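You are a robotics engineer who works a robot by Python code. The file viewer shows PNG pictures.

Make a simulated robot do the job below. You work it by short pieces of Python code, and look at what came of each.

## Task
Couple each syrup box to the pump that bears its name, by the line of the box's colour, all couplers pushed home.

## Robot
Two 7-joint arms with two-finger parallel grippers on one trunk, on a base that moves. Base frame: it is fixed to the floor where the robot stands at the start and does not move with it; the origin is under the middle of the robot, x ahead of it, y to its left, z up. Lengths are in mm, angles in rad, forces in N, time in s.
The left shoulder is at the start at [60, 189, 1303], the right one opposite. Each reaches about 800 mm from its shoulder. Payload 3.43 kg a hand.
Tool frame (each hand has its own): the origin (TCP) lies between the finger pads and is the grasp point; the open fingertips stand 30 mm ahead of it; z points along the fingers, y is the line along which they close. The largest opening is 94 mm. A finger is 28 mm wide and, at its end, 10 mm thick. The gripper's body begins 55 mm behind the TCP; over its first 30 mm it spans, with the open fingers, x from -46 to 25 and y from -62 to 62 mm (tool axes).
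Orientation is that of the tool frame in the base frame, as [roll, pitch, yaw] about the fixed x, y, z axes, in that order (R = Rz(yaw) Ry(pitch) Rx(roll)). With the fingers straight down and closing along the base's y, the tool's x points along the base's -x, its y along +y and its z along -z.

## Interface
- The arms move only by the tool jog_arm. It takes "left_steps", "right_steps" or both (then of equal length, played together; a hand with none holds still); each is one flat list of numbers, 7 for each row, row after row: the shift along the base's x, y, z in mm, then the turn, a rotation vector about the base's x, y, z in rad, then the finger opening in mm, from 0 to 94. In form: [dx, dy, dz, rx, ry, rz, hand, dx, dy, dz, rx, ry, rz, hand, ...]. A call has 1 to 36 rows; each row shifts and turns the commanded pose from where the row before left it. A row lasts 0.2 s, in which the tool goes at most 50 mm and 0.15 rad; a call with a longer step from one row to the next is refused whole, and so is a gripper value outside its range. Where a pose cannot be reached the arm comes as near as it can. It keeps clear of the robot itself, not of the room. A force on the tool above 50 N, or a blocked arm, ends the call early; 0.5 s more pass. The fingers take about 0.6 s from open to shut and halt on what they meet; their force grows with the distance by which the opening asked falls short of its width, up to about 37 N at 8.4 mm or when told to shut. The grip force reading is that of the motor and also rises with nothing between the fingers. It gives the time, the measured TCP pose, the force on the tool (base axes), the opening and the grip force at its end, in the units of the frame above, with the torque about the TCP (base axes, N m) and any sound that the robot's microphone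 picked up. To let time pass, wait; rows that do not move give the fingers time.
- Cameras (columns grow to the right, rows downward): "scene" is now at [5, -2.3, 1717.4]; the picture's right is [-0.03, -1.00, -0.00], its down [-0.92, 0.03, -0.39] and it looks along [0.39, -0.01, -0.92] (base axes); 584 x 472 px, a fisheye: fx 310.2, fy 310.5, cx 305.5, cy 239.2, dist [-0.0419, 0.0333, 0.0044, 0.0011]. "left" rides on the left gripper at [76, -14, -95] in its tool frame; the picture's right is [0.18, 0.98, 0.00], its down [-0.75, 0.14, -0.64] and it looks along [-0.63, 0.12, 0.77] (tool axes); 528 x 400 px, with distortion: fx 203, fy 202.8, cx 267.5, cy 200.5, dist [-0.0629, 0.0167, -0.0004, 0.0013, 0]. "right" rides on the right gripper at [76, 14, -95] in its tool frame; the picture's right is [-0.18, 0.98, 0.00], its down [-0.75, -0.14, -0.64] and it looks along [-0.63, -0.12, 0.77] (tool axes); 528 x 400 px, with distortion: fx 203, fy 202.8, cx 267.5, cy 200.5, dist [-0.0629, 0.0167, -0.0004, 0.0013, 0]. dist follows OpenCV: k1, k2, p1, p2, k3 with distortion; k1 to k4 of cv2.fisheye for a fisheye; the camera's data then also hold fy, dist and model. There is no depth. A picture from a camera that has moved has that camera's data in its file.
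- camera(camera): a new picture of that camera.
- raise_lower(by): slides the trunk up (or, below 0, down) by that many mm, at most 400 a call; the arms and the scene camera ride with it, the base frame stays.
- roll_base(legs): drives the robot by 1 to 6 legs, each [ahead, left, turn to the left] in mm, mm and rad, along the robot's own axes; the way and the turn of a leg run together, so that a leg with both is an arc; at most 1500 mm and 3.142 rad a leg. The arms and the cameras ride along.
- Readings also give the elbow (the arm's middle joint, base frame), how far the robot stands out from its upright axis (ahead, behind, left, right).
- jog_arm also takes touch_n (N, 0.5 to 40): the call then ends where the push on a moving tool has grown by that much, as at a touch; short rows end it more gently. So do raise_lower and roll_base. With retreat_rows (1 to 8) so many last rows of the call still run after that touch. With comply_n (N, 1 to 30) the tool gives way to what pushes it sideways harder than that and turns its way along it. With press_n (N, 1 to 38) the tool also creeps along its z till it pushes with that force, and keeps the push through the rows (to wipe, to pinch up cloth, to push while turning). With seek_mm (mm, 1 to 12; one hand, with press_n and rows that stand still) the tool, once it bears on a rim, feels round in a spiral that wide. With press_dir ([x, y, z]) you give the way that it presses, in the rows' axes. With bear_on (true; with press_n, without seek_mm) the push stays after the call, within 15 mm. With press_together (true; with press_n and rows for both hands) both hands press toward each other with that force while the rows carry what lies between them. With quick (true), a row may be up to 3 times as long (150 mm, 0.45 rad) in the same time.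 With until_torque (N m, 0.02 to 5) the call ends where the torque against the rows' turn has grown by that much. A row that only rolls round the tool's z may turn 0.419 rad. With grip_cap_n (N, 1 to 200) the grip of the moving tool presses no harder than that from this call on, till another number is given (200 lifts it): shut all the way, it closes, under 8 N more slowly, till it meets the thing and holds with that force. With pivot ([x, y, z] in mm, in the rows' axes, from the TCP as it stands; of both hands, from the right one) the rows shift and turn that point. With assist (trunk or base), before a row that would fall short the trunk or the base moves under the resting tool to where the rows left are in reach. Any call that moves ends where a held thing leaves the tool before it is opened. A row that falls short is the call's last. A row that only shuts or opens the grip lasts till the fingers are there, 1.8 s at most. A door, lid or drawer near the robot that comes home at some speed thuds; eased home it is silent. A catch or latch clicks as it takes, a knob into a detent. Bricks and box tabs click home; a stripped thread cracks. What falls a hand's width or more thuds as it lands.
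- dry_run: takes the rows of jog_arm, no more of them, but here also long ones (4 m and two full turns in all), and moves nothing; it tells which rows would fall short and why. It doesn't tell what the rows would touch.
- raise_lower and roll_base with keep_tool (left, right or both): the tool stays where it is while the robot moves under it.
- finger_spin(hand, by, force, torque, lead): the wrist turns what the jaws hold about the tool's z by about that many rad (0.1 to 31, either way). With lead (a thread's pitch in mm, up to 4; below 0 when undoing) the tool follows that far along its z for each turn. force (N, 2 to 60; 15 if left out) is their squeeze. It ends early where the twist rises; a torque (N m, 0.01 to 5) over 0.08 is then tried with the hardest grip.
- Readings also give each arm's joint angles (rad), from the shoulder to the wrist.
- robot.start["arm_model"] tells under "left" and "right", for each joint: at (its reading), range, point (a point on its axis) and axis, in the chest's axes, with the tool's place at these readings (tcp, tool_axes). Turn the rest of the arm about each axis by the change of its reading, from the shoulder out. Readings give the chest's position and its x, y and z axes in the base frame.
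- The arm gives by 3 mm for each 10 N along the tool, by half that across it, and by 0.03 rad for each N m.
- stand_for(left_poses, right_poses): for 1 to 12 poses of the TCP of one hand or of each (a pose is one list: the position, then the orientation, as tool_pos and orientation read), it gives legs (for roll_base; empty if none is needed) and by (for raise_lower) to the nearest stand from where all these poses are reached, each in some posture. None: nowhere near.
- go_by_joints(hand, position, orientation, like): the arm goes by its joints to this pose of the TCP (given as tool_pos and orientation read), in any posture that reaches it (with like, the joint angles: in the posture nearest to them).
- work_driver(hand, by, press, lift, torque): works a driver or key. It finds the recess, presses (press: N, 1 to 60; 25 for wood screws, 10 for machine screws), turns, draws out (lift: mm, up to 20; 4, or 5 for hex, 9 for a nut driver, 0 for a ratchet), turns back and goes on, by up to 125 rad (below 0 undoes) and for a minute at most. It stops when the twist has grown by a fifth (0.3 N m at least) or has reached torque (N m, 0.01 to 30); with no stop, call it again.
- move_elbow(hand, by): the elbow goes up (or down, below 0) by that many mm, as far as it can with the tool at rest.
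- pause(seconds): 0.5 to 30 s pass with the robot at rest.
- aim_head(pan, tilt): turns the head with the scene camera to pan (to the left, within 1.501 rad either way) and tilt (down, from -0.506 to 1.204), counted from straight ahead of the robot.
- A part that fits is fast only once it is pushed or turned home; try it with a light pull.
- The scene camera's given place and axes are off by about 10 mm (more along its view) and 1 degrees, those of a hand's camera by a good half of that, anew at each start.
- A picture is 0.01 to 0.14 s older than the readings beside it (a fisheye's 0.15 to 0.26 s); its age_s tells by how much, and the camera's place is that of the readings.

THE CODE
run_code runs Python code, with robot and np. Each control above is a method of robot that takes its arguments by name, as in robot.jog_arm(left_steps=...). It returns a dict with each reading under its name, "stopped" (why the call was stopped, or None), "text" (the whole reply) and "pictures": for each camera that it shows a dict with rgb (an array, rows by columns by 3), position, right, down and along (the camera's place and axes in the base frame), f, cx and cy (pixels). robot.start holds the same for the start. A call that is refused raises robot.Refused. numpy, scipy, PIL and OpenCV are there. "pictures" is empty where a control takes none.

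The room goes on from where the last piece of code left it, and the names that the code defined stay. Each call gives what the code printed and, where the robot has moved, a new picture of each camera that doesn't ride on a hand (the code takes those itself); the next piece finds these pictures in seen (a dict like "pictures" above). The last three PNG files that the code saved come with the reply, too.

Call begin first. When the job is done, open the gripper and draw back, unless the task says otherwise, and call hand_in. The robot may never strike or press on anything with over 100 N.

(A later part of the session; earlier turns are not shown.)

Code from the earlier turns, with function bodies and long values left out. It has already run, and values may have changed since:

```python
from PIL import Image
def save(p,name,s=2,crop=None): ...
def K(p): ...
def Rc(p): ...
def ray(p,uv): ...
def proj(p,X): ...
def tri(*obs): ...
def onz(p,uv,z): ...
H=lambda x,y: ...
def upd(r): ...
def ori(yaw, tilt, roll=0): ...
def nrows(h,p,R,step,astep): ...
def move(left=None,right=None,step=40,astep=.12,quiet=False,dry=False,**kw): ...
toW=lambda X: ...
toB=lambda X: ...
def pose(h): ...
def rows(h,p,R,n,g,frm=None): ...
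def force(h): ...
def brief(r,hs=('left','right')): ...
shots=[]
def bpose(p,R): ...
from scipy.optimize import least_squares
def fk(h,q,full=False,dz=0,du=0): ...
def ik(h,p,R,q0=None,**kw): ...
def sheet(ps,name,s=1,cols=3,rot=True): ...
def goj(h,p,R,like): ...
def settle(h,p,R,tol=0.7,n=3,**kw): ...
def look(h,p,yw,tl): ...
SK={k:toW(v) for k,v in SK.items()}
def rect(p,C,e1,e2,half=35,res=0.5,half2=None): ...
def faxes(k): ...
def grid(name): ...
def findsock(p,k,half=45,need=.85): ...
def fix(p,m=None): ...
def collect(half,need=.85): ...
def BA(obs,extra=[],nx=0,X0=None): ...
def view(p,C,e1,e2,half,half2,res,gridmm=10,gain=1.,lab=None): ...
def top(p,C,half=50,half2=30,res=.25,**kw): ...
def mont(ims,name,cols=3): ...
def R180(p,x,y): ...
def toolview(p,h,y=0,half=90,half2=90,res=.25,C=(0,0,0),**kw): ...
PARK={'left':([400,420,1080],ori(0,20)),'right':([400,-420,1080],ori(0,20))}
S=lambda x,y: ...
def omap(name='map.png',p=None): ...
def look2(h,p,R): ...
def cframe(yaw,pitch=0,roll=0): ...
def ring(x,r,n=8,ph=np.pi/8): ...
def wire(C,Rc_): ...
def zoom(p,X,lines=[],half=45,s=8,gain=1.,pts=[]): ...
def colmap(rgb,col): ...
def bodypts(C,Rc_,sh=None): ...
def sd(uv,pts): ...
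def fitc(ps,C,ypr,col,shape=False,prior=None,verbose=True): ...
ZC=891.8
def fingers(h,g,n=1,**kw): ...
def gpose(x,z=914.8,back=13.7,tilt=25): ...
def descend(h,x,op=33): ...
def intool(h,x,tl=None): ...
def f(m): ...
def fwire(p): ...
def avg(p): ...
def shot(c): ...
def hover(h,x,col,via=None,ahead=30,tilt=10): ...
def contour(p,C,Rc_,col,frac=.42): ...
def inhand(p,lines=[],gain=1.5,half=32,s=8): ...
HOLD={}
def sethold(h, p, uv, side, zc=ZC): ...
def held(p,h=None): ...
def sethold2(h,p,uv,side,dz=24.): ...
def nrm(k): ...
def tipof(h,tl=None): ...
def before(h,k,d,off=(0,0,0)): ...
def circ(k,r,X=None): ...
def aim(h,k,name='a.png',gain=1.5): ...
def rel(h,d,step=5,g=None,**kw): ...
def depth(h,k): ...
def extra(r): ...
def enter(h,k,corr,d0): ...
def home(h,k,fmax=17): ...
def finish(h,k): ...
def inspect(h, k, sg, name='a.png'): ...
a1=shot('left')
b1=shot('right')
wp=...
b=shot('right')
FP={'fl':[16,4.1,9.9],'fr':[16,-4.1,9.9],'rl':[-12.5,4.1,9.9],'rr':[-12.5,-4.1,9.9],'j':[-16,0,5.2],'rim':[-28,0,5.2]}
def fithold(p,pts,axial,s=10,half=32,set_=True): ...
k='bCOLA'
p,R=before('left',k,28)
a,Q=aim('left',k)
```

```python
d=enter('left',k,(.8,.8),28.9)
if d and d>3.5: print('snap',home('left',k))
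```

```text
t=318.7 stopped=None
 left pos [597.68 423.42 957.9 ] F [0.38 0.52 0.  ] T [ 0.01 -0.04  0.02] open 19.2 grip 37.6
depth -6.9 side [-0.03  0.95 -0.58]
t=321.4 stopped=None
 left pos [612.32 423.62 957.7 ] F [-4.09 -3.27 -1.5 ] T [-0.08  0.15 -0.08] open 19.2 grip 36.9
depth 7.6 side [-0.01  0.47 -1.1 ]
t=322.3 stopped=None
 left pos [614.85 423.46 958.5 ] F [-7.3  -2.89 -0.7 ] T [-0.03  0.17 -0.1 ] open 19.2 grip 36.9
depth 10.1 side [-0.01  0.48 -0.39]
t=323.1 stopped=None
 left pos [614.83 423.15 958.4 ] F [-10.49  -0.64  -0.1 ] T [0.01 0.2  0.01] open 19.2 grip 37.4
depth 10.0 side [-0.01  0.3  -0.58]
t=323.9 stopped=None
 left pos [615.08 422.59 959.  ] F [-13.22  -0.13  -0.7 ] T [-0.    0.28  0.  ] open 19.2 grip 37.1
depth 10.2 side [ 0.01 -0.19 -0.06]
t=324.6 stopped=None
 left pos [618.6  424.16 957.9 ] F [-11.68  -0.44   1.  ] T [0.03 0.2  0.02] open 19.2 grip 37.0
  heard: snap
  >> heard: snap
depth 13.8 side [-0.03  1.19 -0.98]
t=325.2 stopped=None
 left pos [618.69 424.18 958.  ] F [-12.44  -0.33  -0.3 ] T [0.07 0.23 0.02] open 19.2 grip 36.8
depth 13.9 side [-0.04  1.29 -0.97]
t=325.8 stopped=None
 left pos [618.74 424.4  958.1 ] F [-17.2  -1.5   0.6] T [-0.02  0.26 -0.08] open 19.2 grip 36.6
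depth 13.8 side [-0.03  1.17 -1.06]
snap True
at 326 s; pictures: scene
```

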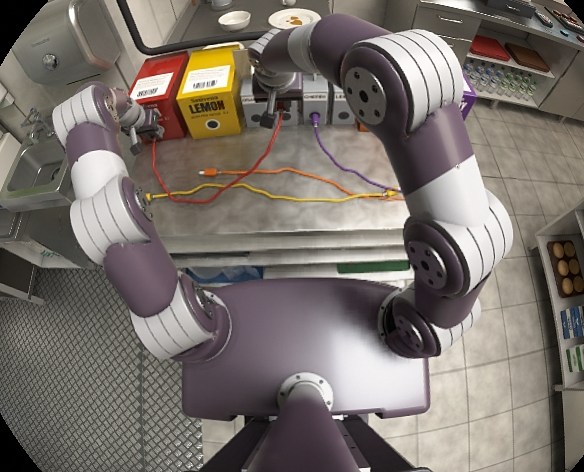

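```python
if finish('left',k):
    move(left=([570,330,1030],ori(30,15),60),quiet=True);upd(robot.pause(seconds=.5));a=shot('left')
    mont([top(a,SK[k],half=40,half2=50,res=.16,gain=1.4),Image.fromarray(a['rgb']).rotate(180).resize((825,625))],'b.png',2)
    k='pCOLA';n=nrm(k)
    p,R=before('right',k,28);print(p)
    move(right=(p+[0,0,40],R),step=15,touch_n=6,quiet=True)
    move(right=(p,R),step=15,touch_n=6)
    b,Q=aim('right',k)
    move(left=([545,250,1030],ori(-30,15),60),quiet=True)
    move(left=([555,180,1000],ori(-72,18),60));upd(robot.pause(seconds=.5));a=shot('left')
    C,Rh=held(b)
    mont([zoom(a,C,wire(C,Rh),half=45,s=7,gain=1.3),zoom(a,C,half=45,s=7,gain=1.3)],'c.png',2)
```

```text
depth 13.8 side [-0.03  1.17 -1.06]
t=326.9 stopped=None
 left pos [618.62 424.47 957.8 ] F [-3.65 -3.77 -1.1 ] T [-0.08  0.11 -0.13] open 19.2 grip 36.7
t=327.9 stopped=None
 left pos [618.55 424.35 957.7 ] F [-3.3  -1.61 -2.  ] T [-0.05  0.11 -0.09] open 19.2 grip 37.0
t=328.9 stopped=None
 left pos [618.55 424.35 957.7 ] F [ 2.64 -0.95 -5.2 ] T [-0.06  0.12 -0.1 ] open 19.2 grip 37.1
depth 13.9 side [-0.03  1.16 -0.87]
pull 3.150075538122347
t=330.4 stopped=None
 left pos [618.67 424.28 957.9 ] F [-6.94  0.   -3.6 ] T [0.03 0.16 0.  ] open 19.2 grip 36.9
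depth 13.9 side [-0.03  1.18 -0.94]
t=331.0 stopped=None
 left pos [618.55 424.35 957.8 ] F [-2.28 -2.68 -2.  ] T [-0.04  0.08 -0.08] open 19.2 grip 36.7
t=331.8 stopped=None
 left pos [620.38 424.84 958.8 ] F [ 0.29  0.08 -0.9 ] T [-0.02 -0.01  0.01] open 40.1 grip 0.1
t=333.3 stopped=None
 left pos [ 595.2   423.38 1014.1 ] F [ 1.27 -0.49 -0.7 ] T [0.02 0.01 0.  ] open 40.1 grip 0.0
[587.9   44.14 958.29]
t=341.1 stopped=None
 right pos [584.34  46.63 961.7 ] F [-0.27  0.24  0.2 ] T [ 0.01 -0.04  0.  ] open 19.0 grip 37.1
  err right [-3.56  2.49  3.41] [ 0.22 -0.27  0.03] q [-0.513, 0.621, 0.384, 1.262, -0.302, 0.586, 0.731]
dist 30.60362933624543 aim point - socket [-0.1  3.9  3.1]
t=345.7 stopped=None
 left pos [556.31 178.67 999.7 ] F [-0.49  0.28 -0.3 ] T [-0.02  0.01 -0.01] open 60.1 grip 0.1
  err left [ 1.31 -1.33 -0.3 ] [-0.15 -0.08 -0.51] q [0.112, 0.454, 0.358, 1.452, 0.414, 0.859, -1.653]
at 346 s; pictures: scene, b.png, a.png, c.png
```

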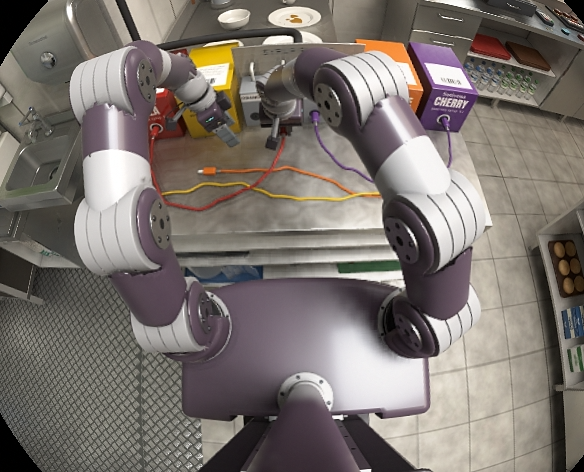

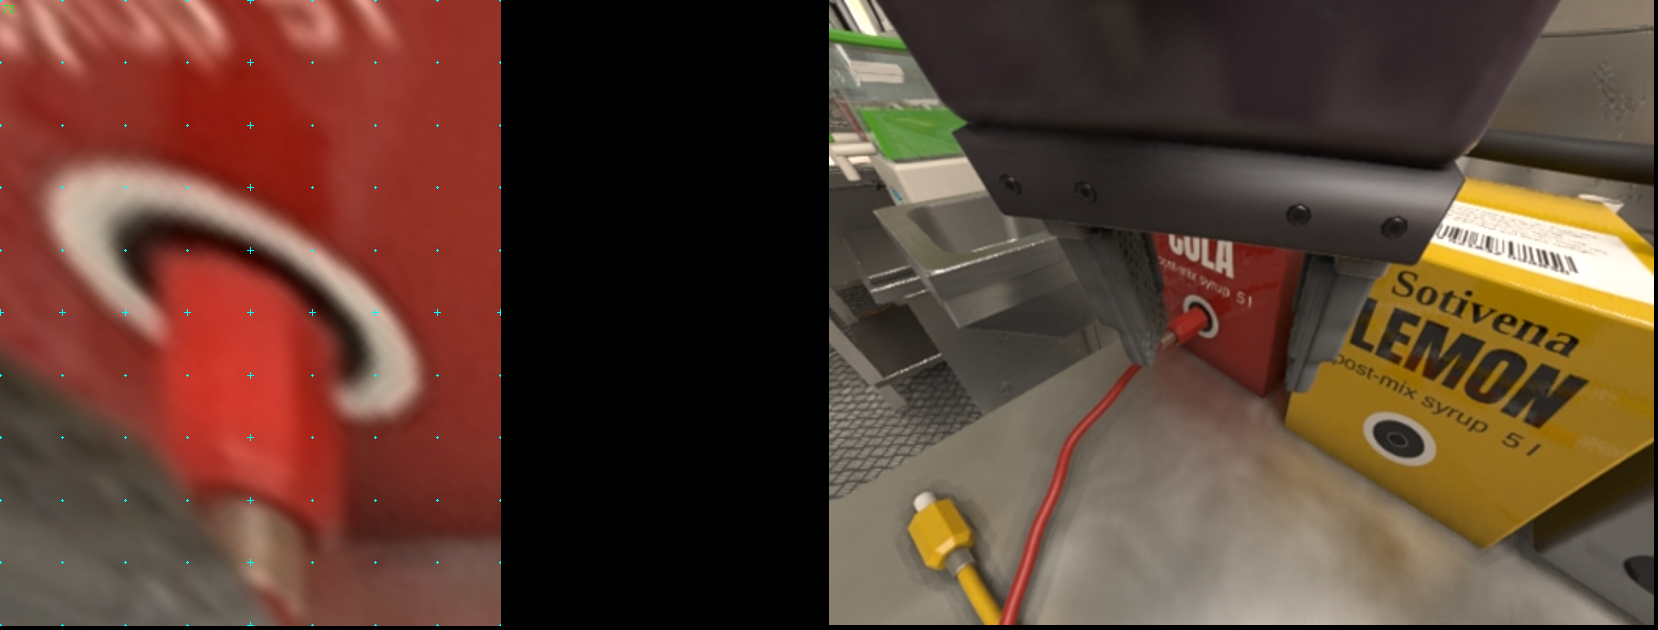

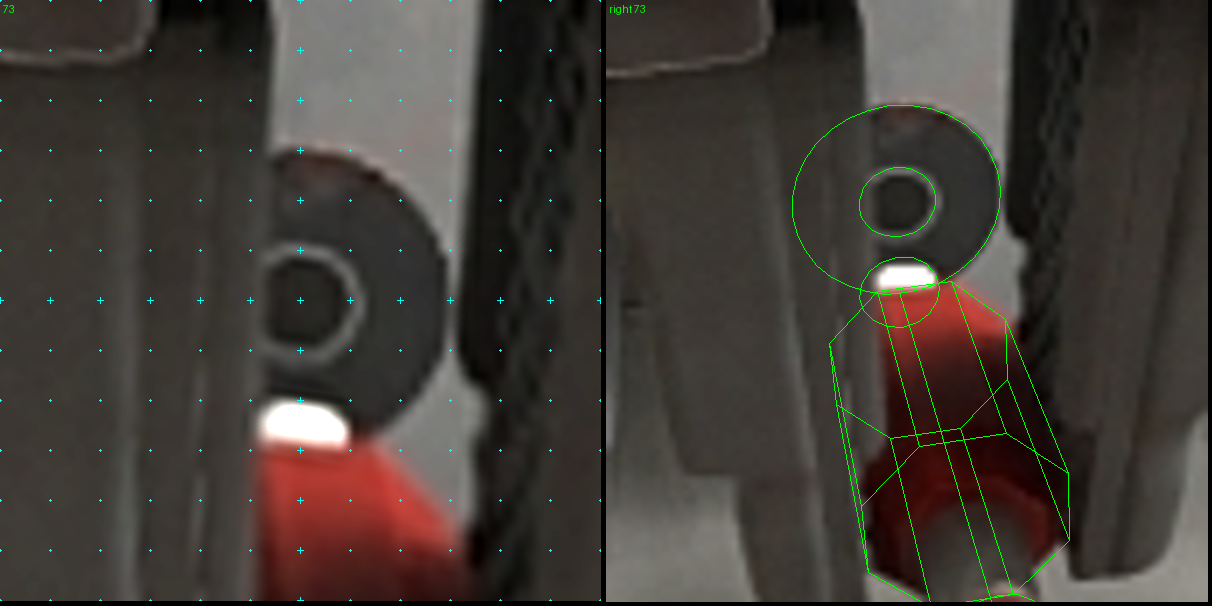

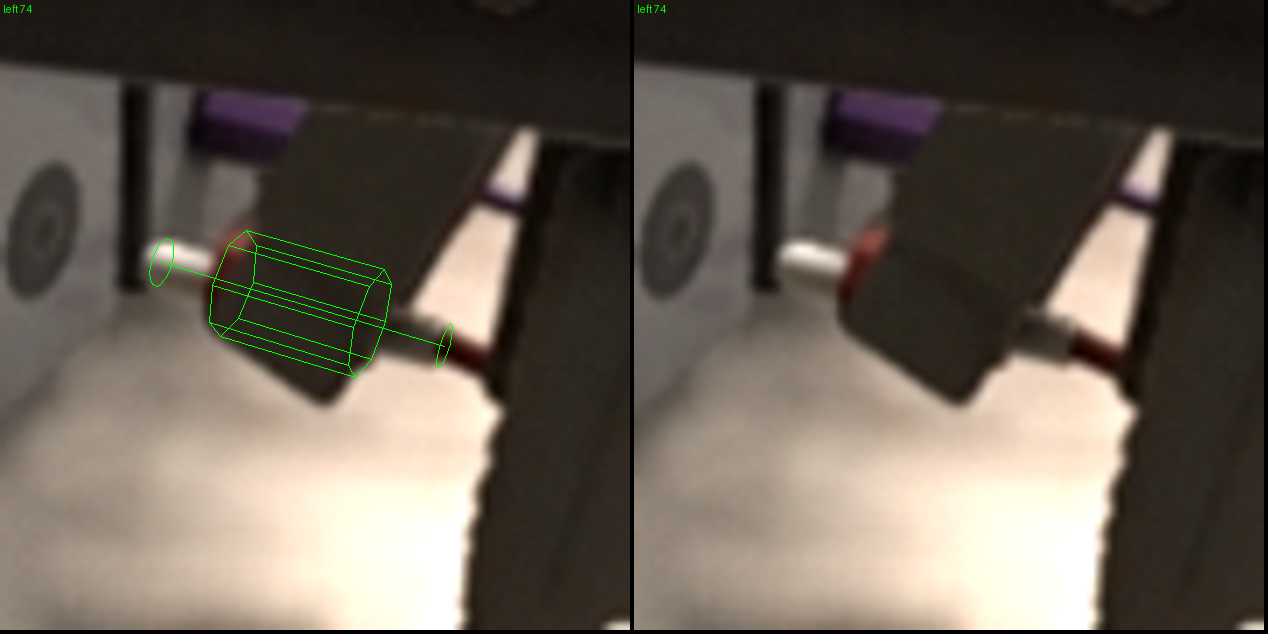

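```python
move(left=([500,330,1050],ori(-20,15),60),quiet=True)
rel('right',n*3+[0,-3.5,-3.0],step=3)
b,Q=aim('right',k)
```

```text
t=349.0 stopped=None
 right pos [588.82  42.65 958.9 ] F [ 0.17 -1.4  -0.9 ] T [ 0.03  0.01 -0.02] open 19.0 grip 37.0
dist 26.623423488024518 aim point - socket [ 0.02 -0.98  0.09]
at 350 s; pictures: scene, a.png
```

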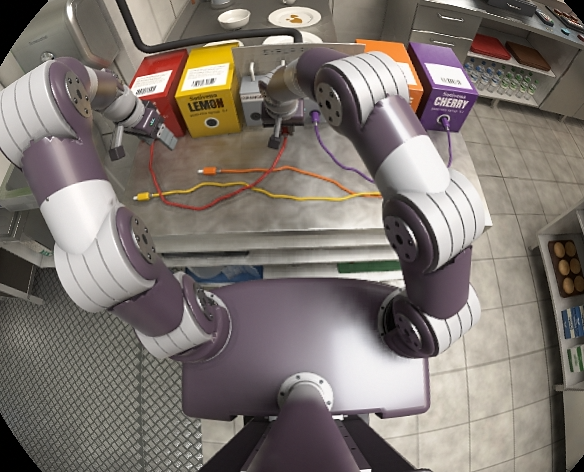

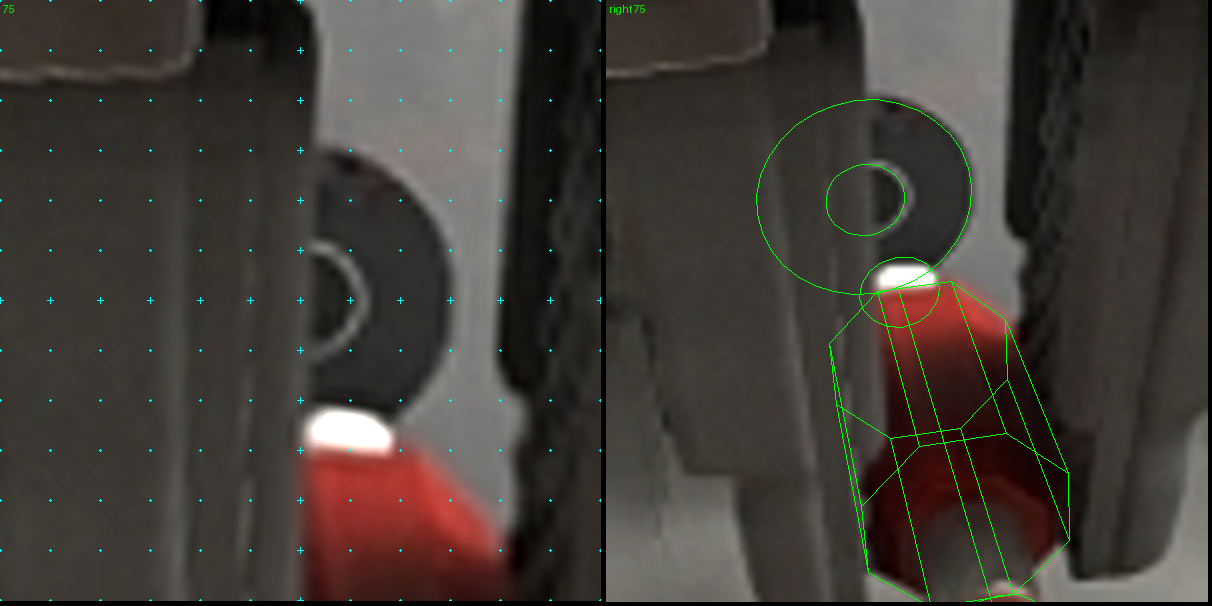

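```python
d=enter('right',k,(.9,.3),26.6)
if d and d>3.5:
    s_=home('right',k);print('snap',s_)
    if s_ and finish('right',k):
        move(right=([585,-50,1020],ori(40,15),94),quiet=True);upd(robot.pause(seconds=.5));a=shot('right')
        mont([top(a,SK[k],half=40,half2=50,res=.16,gain=1.4),Image.fromarray(a['rgb']).rotate(180).resize((825,625))],'b.png',2)
        move(left=PARK['left']+(60,),right=PARK['right']+(60,),quiet=True);c=omap()
```

```text
t=350.8 stopped=None
 right pos [609.89  43.64 957.5 ] F [-0.35 -0.61 -0.4 ] T [-0.01 -0.02 -0.02] open 19.0 grip 37.6
depth -5.9 side [ 0.02 -0.97 -0.5 ]
t=353.2 stopped=stopped in row 9 (right hand): the force on the tool changed by as much as was asked; the commanded pose now lies on the row's line, as far along as the tool got
 right pos [620.64  44.86 957.9 ] F [ 1.85 -0.33  1.4 ] T [ 0.   -0.16  0.  ] open 19.0 grip 36.9
  >> stopped in row 9 (right hand): the force on the tool changed by as much as was asked; the commanded pose now lies on the row's line, as far along as the tool got
depth 5.0 side [-0.    0.11 -0.01]
t=354.0 stopped=None
 right pos [621.02  44.96 958.  ] F [-3.43  0.43  4.6 ] T [-0.03 -0.1   0.01] open 19.0 grip 37.2
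depth 5.3 side [-0.    0.13  0.05]
t=354.8 stopped=None
 right pos [622.61  45.6  958.7 ] F [-3.17  1.01  4.2 ] T [ 0.04 -0.08  0.  ] open 19.0 grip 37.2
depth 6.9 side [-0.02  0.65  0.7 ]
t=355.5 stopped=None
 right pos [622.53  44.75 959.4 ] F [-5.23  2.12  3.6 ] T [ 0.01 -0.03  0.08] open 19.0 grip 36.5
depth 6.7 side [ 0.   -0.04  1.27]
t=356.1 stopped=None
 right pos [624.43  44.22 960.3 ] F [-7.17  0.87  3.7 ] T [0.01 0.01 0.02] open 19.0 grip 37.2
depth 8.5 side [ 0.02 -0.65  2.05]
t=356.6 stopped=None
 right pos [624.74  44.61 959.4 ] F [-10.71   0.55   3.7 ] T [0.01 0.03 0.02] open 19.0 grip 37.0
depth 8.9 side [ 0.01 -0.3   1.14]
t=357.5 stopped=None
 right pos [627.27  45.6  958.9 ] F [-9.28  1.03  5.2 ] T [-0.01 -0.01  0.02] open 19.0 grip 36.8
depth 11.5 side [-0.01  0.57  0.73]
t=358.2 stopped=None
 right pos [629.1   44.96 958.7 ] F [-10.13  -1.99   4.7 ] T [-0.07  0.07 -0.08] open 19.0 grip 37.2
  heard: snap
  >> heard: snap
depth 13.2 side [ 0.01 -0.24  0.44]
t=358.9 stopped=None
 right pos [629.64  44.89 958.8 ] F [-15.47   0.93   4.  ] T [-0.04  0.11  0.08] open 19.0 grip 37.3
depth 13.6 side [ 0.01 -0.23  0.29]
t=359.6 stopped=None
 right pos [629.66  44.79 958.7 ] F [-17.21   0.46   6.5 ] T [0.   0.07 0.05] open 19.0 grip 37.3
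depth 13.6 side [ 0.01 -0.24  0.19]
snap True
depth 13.6 side [ 0.01 -0.24  0.19]
t=360.6 stopped=None
 right pos [629.44  44.84 958.4 ] F [-2.53  0.15  3.2 ] T [ 0.   -0.08 -0.03] open 19.0 grip 36.7
t=361.7 stopped=None
 right pos [629.35  44.81 958.3 ] F [0.41 0.42 1.9 ] T [ 0.04 -0.15  0.01] open 19.0 grip 36.9
t=362.8 stopped=None
 right pos [629.35  44.81 958.3 ] F [3.34 0.27 2.6 ] T [ 0.02 -0.23  0.  ] open 19.0 grip 37.0
depth 13.7 side [ 0.01 -0.23  0.33]
pull 2.815547646860965
t=364.2 stopped=None
 right pos [629.44  44.84 958.5 ] F [-8.45  0.22  3.6 ] T [-0.02  0.    0.02] open 19.0 grip 36.7
depth 13.7 side [ 0.01 -0.33  0.42]
t=364.9 stopped=None
 right pos [629.35  44.81 958.2 ] F [-1.99  0.09  5.8 ] T [ 0.04 -0.24 -0.02] open 19.0 grip 36.7
t=365.9 stopped=None
 right pos [630.28  44.03 958.2 ] F [-0.1  -0.03  0.1 ] T [-0.02  0.    0.01] open 40.3 grip 0.1
t=367.6 stopped=None
 right pos [ 606.46   47.17 1013.8 ] F [ 0.14  0.24 -0.1 ] T [0.01 0.01 0.01] open 40.3 grip 0.1
at 373 s; pictures: scene, b.png, map.png
```

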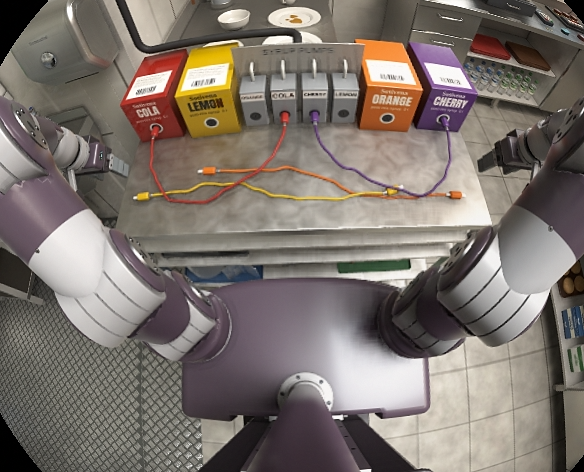

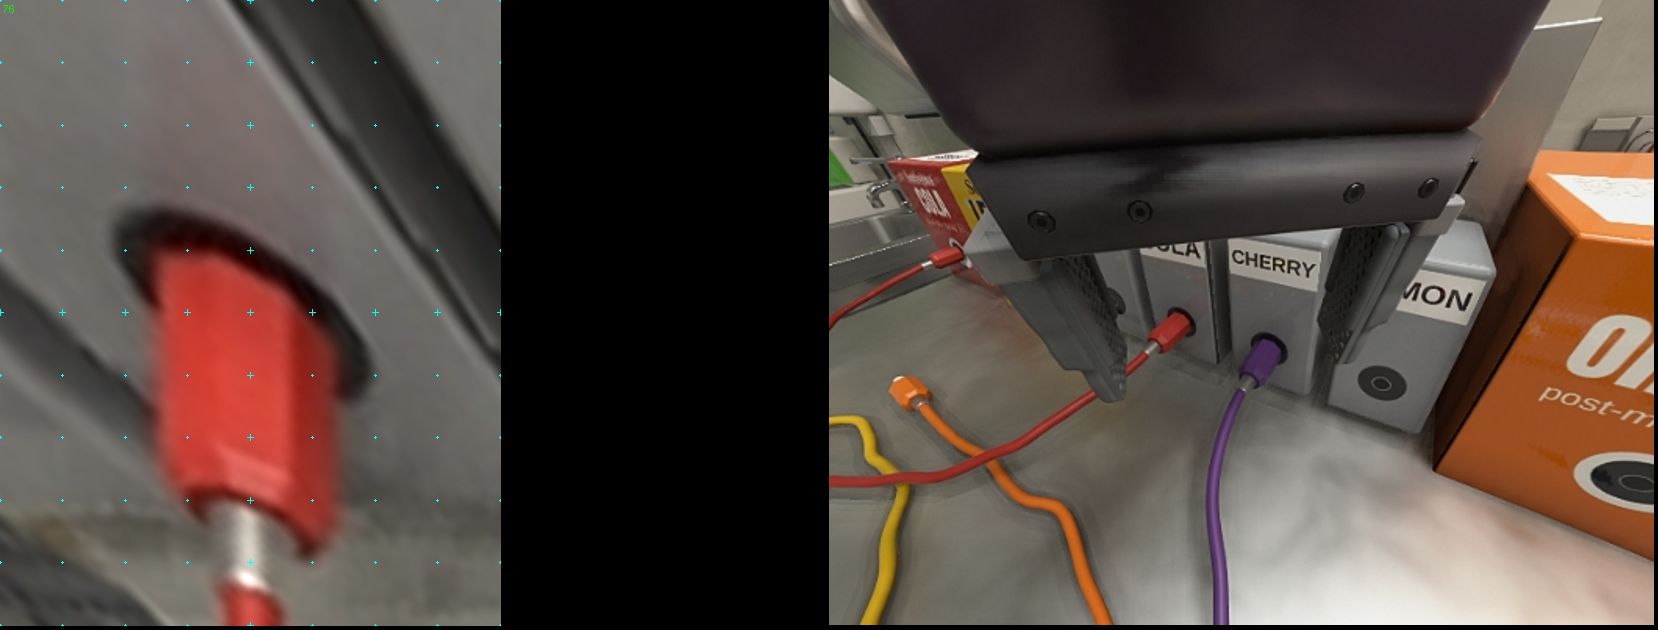

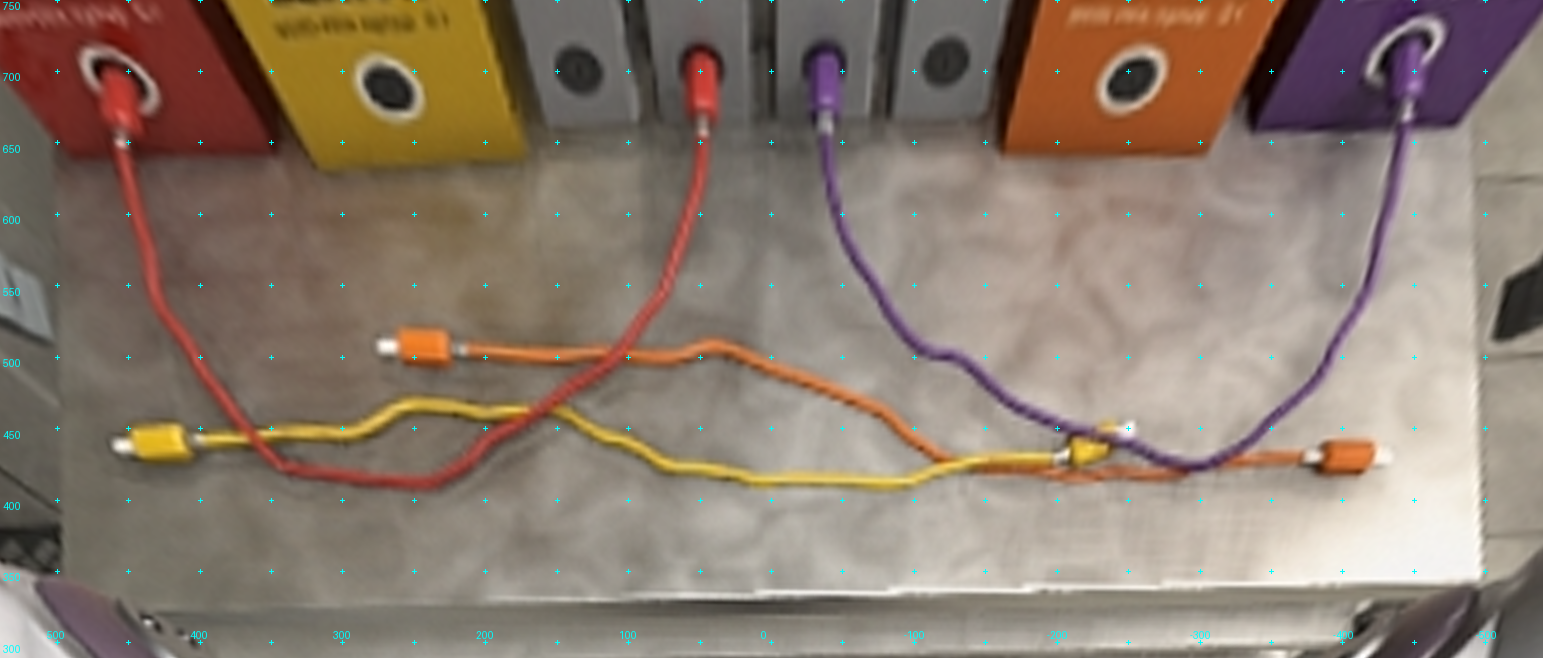

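```python
xl=hover('left',np.array([507,242,ZC,89]),'orange',via=([480,300,1030],ori(45,10),34))
p,R=gpose(xl);move(left=(p+[0,0,40],R,33),dry=True)
```

```text
t=377.6 stopped=None
 left pos [506.19 271.46 969.8 ] F [-0.1  -0.03 -0.2 ] T [ 0.01 -0.02  0.01] open 34.3 grip 0.0
  err left [-1.33 -0.53 -0.2 ] [-0.09 -0.09  0.16] q [0.115, 0.393, 0.412, 1.593, -0.257, 0.733, 1.625]
orange [506.2  240.94 891.8   87.91  -0.    -6.02  16.    10.7    3.5    7.3 ] res [(78, 0.08)]
every row is in reach
at 378 s; pictures: scene, a.png
```

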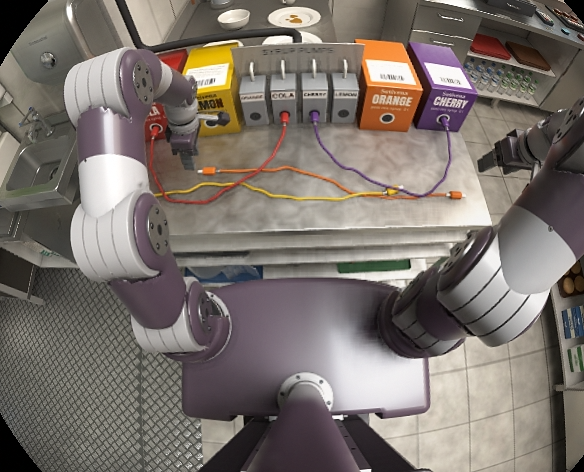

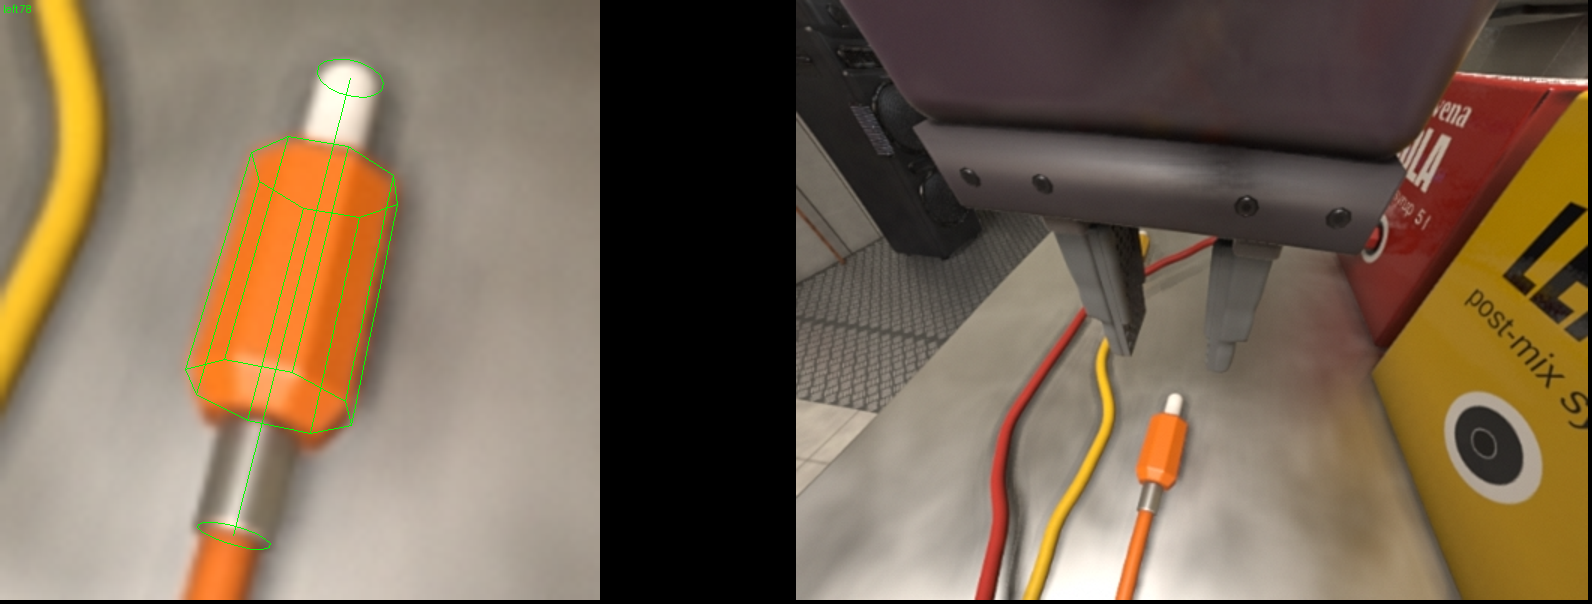

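```python
move(left=(p+[0,0,45],R,33),quiet=True)
a0=descend('left',xl)
fingers('left',0);a1=shot('left')
def axial(p,x): d=np.array([np.cos(np.radians(x[3])),np.sin(np.radians(x[3])),0]);return (x[:3]-p['tool'][0])@d
print('axial',axial(a1,xl),a1['tool'][0])
mont([inhand(a1,gain=1.3,s=10),Image.fromarray(a1['rgb']).rotate(180).resize((845,640))],'a.png',2)
```

```text
t=383.2 stopped=None
 left pos [505.53 226.77 915.4 ] F [-0.01  0.41  0.9 ] T [-0.02  0.03  0.02] open 33.1 grip 0.1
  err left [-0.16 -0.48  0.6 ] [0.17 0.34 0.17] q [-0.12, 0.492, 0.534, 1.534, -0.672, 0.745, 2.19]
t=384.8 stopped=None
 left pos [505.96 227.5  915.9 ] F [ 0.65 -0.86 -0.3 ] T [-0.03  0.01 -0.03] open 19.1 grip 37.0
axial 13.19237284307339 [506.19 227.74 916.01]
at 385 s; pictures: scene, a.png
```

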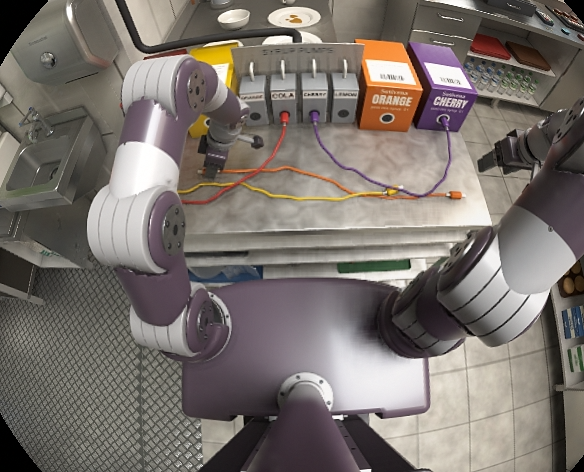

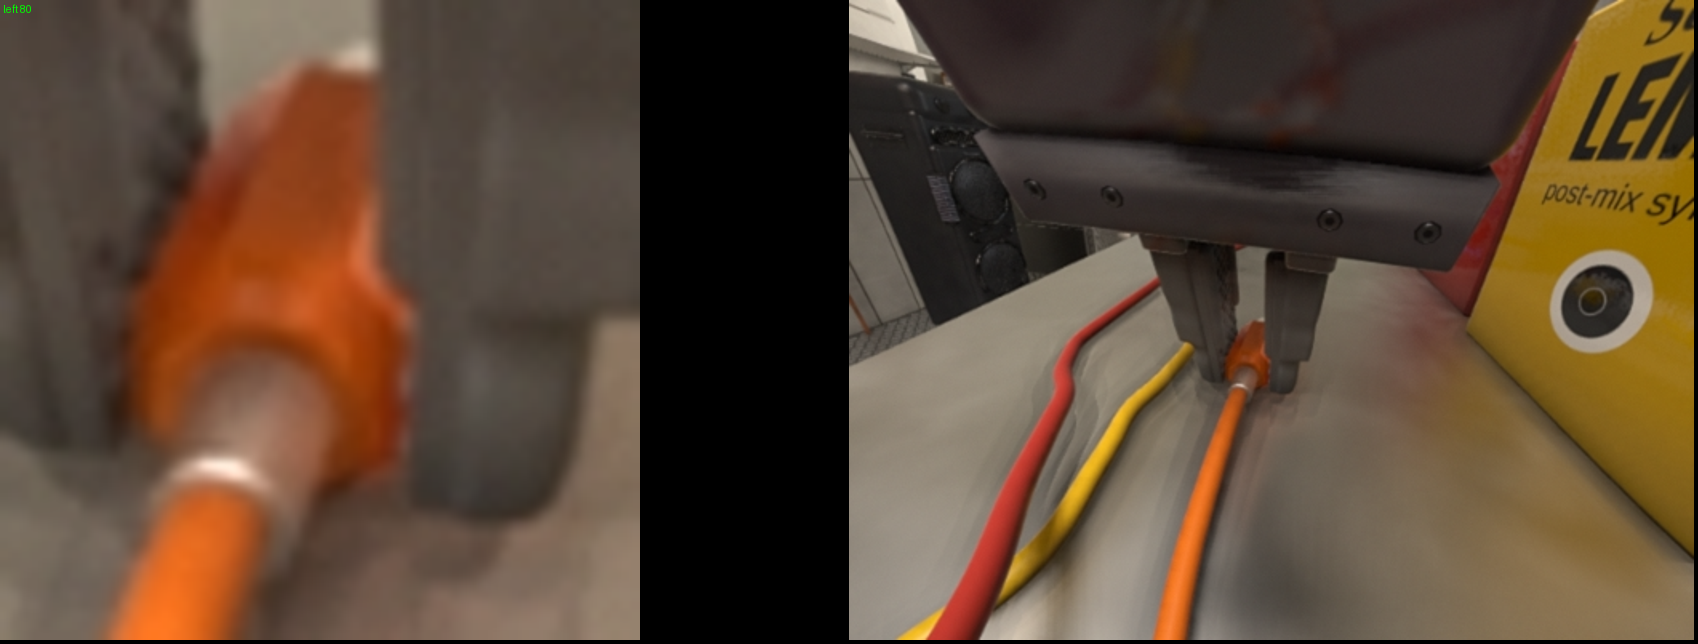

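```python
fithold(a1,{'fl':(304,63),'j':(260,349),'rim':(213,458)},13.2)
k='pORANGE';n=nrm(k)
move(left=([515,220,955],ori(80,25)),step=10,touch_n=6,quiet=True)
move(left=([555,180,968],ori(40,25)),step=10,astep=.07,touch_n=6)
c=omap('b.png')
```

```text
left 80 axial,side,up,pitch,yaw [ 13.05   1.58 -25.12   0.37  -0.6 ] res [ 0.43 -0.04  0.21  0.24 -0.52 -0.18 -0.1  -0.85]
t=389.6 stopped=None
 left pos [553.24 178.16 967.4 ] F [ 0.42  0.73 -0.4 ] T [ 0.01 -0.01  0.02] open 19.1 grip 36.5
  err left [-1.76 -1.84 -0.6 ] [ 0.31 -0.08  0.16] q [-0.171, 0.365, 0.473, 1.641, -0.768, 0.489, 1.522]
at 390 s; pictures: scene, b.png
```

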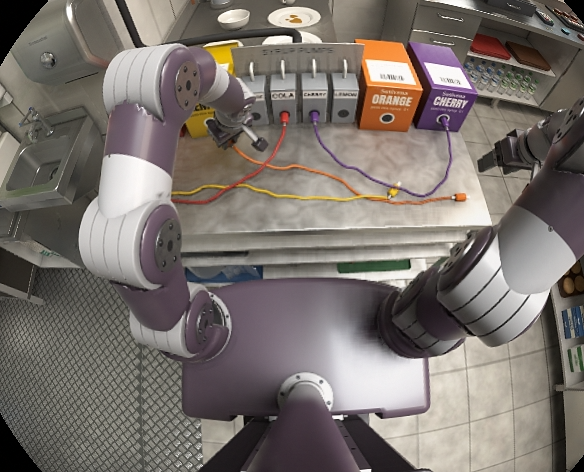

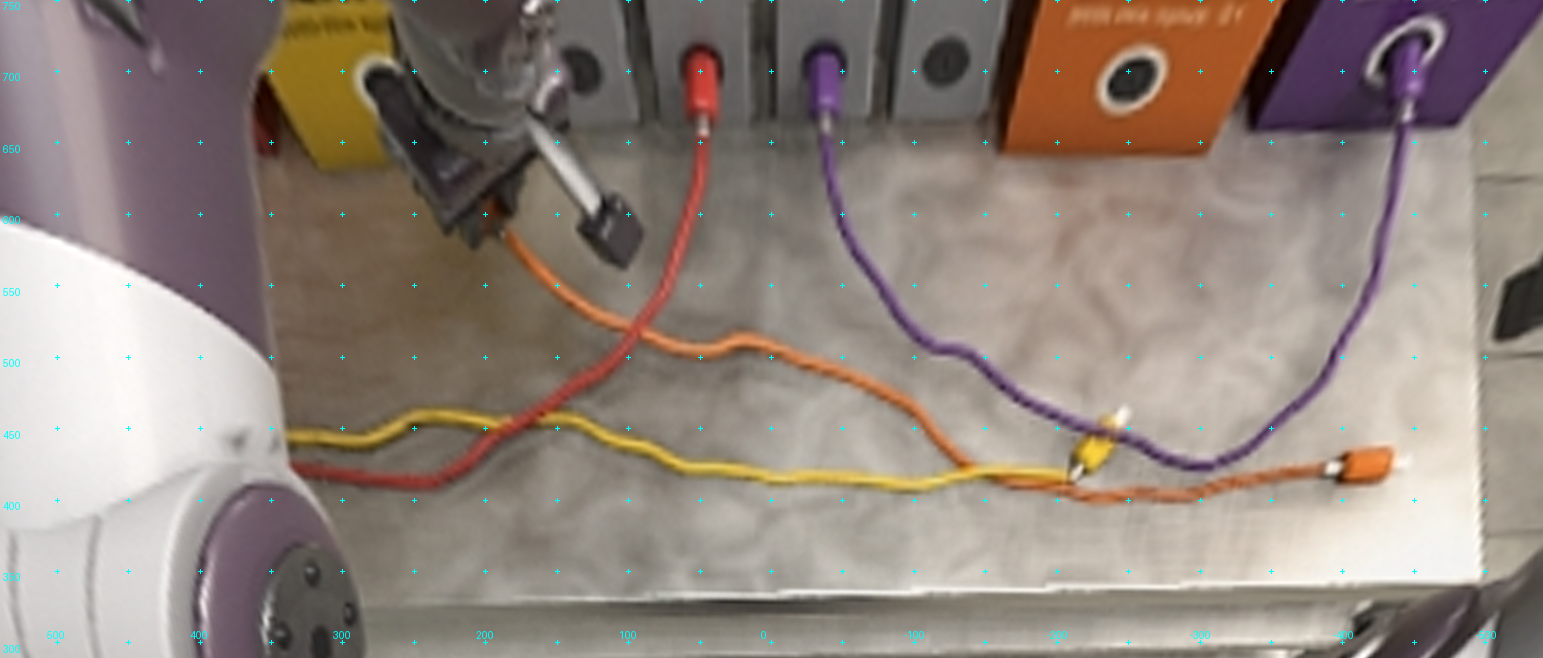

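```python
p,R=before('left',k,28);print(p)
move(left=(p+[0,0,8],R),step=10,astep=.07,touch_n=6,quiet=True)
move(left=(p,R),step=5,touch_n=6)
a,Q=aim('left',k);c=omap('b.png')
```

```text
[583.94 122.28 959.52]
t=393.4 stopped=None
 left pos [584.6  124.86 960.3 ] F [ 0.46  0.23 -0.4 ] T [ 0.03 -0.02  0.03] open 19.1 grip 36.9
  err left [0.66 2.58 0.78] [-0.17  0.17 -0.11] q [-0.162, 0.52, 0.255, 1.723, -0.318, 0.237, 0.485]
dist 27.361898887421653 aim point - socket [-0.05  2.1   0.41]
at 394 s; pictures: scene, a.png, b.png
```

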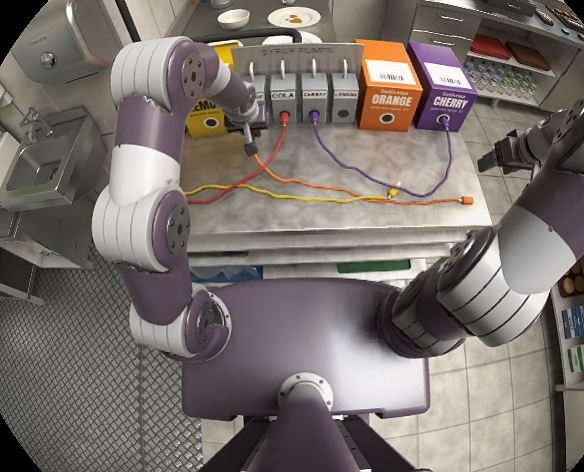

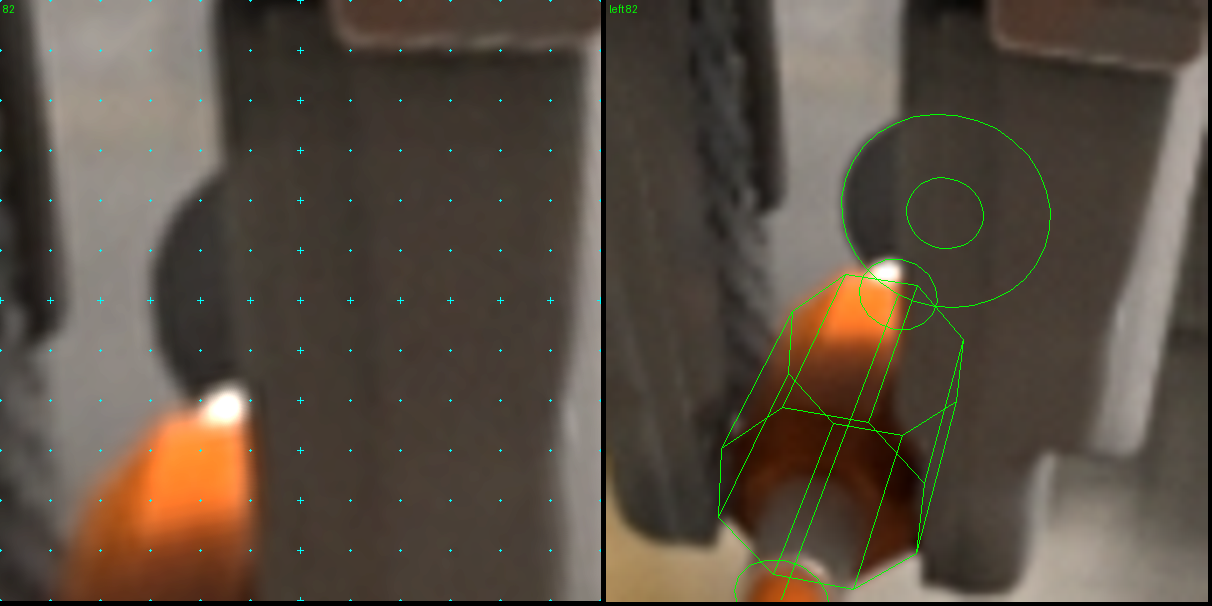

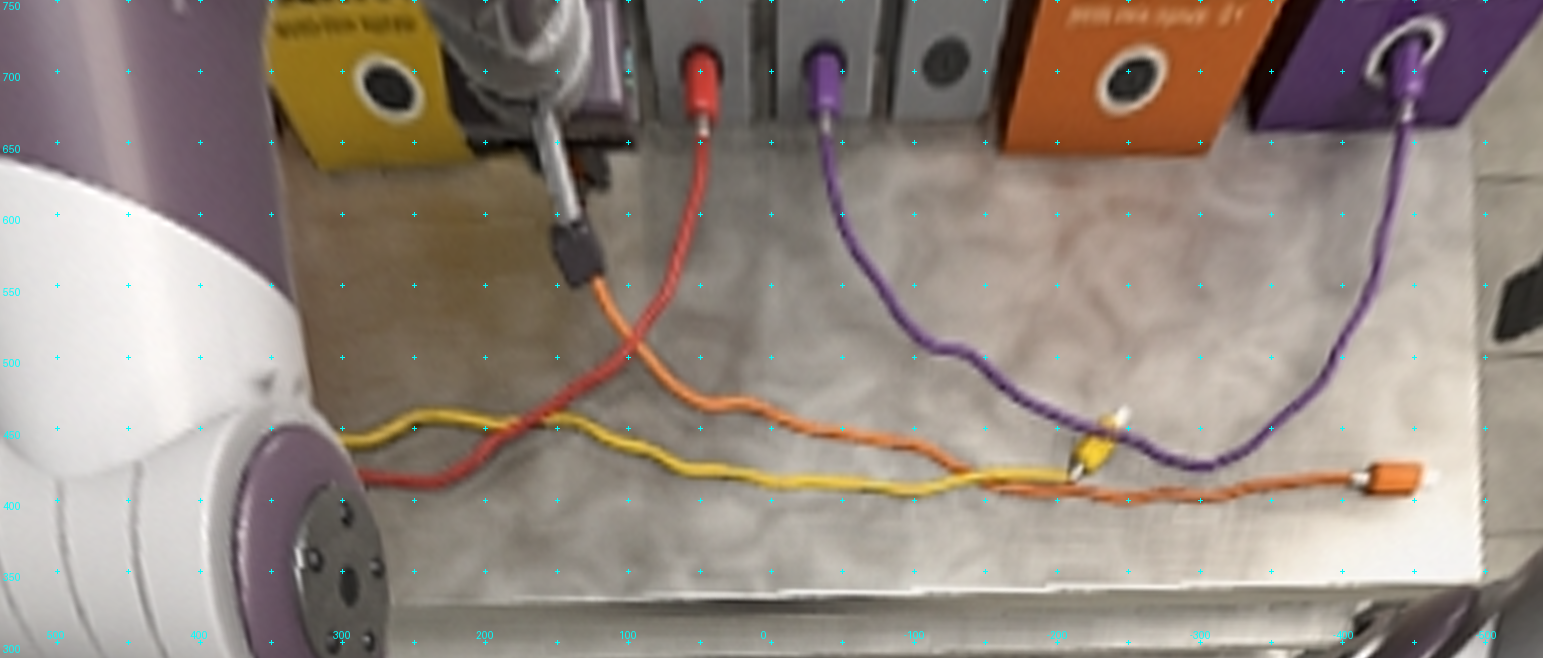

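```python
d=enter('left',k,(-1.9,-.2),27.4)
if d and d>3.5:
    s_=home('left',k);print('snap',s_)
    if s_ and finish('left',k):
        move(left=([575,225,1020],ori(-35,15),94),quiet=True);upd(robot.pause(seconds=.5));a=shot('left')
        mont([top(a,SK[k],half=40,half2=50,res=.16,gain=1.4),Image.fromarray(a['rgb']).rotate(180).resize((825,625))],'b.png',2)
        move(left=PARK['left']+(60,),quiet=True);c=omap()
```

```text
t=395.4 stopped=None
 left pos [604.4  123.23 959.8 ] F [-0.46 -0.23 -0.4 ] T [ 0.01 -0.01  0.02] open 19.1 grip 36.3
depth -7.5 side [-0.01  0.34  0.27]
t=398.4 stopped=stopped in row 12 (left hand): the force on the tool changed by as much as was asked; the commanded pose now lies on the row's line, as far along as the tool got
 left pos [617.58 122.72 960.1 ] F [-2.42  1.32  2.1 ] T [ 0.05 -0.06  0.08] open 19.1 grip 36.8
  >> stopped in row 12 (left hand): the force on the tool changed by as much as was asked; the commanded pose now lies on the row's line, as far along as the tool got
depth 5.7 side [ 0.01 -0.32  0.66]
t=399.1 stopped=None
 left pos [617.75 122.87 960.4 ] F [-4.34 -0.02  1.4 ] T [0.01 0.   0.  ] open 19.1 grip 36.9
depth 5.6 side [ 0.01 -0.44  0.56]
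t=399.8 stopped=None
 left pos [618.94 123.81 960.7 ] F [-6.2  -0.83  2.3 ] T [-0.    0.09  0.03] open 19.1 grip 36.4
depth 6.8 side [-0.01  0.56  0.81]
t=400.4 stopped=None
 left pos [620.55 124.76 960.5 ] F [-9.19 -0.08  2.3 ] T [-0.07  0.11  0.05] open 19.1 grip 37.2
depth 8.4 side [-0.04  1.56  0.57]
t=401.1 stopped=None
 left pos [621.11 124.6  960.6 ] F [-10.64  -0.47   2.5 ] T [0.   0.11 0.03] open 19.1 grip 37.4
depth 9.0 side [-0.03  1.37  0.63]
t=402.0 stopped=None
 left pos [623.88 124.31 961.6 ] F [-10.4  -0.2   4.3] T [-0.03  0.04  0.03] open 19.1 grip 37.0
  heard: snap
  >> heard: snap
depth 11.8 side [-0.03  1.2   1.76]
t=402.7 stopped=None
 left pos [625.08 124.11 960.9 ] F [-10.69  -0.69   3.3 ] T [-0.    0.16 -0.02] open 19.1 grip 37.3
depth 12.9 side [-0.02  0.83  0.97]
t=403.4 stopped=None
 left pos [625.15 124.23 961.1 ] F [-15.45  -3.     3.5 ] T [-0.04  0.14 -0.08] open 19.1 grip 36.5
depth 12.9 side [-0.02  0.82  0.95]
t=403.9 stopped=None
 left pos [625.27 124.16 961.2 ] F [-19.84  -1.28   3.  ] T [-0.03  0.2  -0.06] open 19.1 grip 37.5
depth 13.0 side [-0.02  0.88  1.01]
snap True
depth 13.0 side [-0.02  0.88  1.01]
t=405.0 stopped=None
 left pos [624.95 124.18 960.7 ] F [-5.43 -0.21  1.5 ] T [0.04 0.02 0.  ] open 19.1 grip 36.9
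t=406.0 stopped=None
 left pos [624.93 124.28 960.6 ] F [-0.11 -0.75 -0.7 ] T [-0.04 -0.07 -0.05] open 19.1 grip 36.9
t=407.0 stopped=None
 left pos [624.83 124.25 960.5 ] F [2.06 0.03 1.5 ] T [ 0.01 -0.07 -0.03] open 19.1 grip 37.2
depth 13.0 side [-0.02  0.99  0.96]
pull 3.0005220825262184
t=408.3 stopped=None
 left pos [625.05 124.21 960.8 ] F [-7.77 -0.74  1.1 ] T [-0.03  0.04 -0.03] open 19.1 grip 37.6
depth 13.0 side [-0.02  0.93  0.96]
t=408.9 stopped=None
 left pos [624.98 124.08 960.6 ] F [-2.41  0.49  2.3 ] T [ 0.02 -0.    0.01] open 19.1 grip 37.5
t=409.7 stopped=None
 left pos [627.75 122.65 960.3 ] F [0.61 0.06 0.4 ] T [ 0.03 -0.01  0.  ] open 40.1 grip 0.1
t=411.2 stopped=None
 left pos [ 600.98  121.69 1014.7 ] F [ 0.56 -0.16  0.3 ] T [0.01 0.01 0.01] open 40.1 grip 0.0
at 415 s; pictures: scene, b.png, map.png
```

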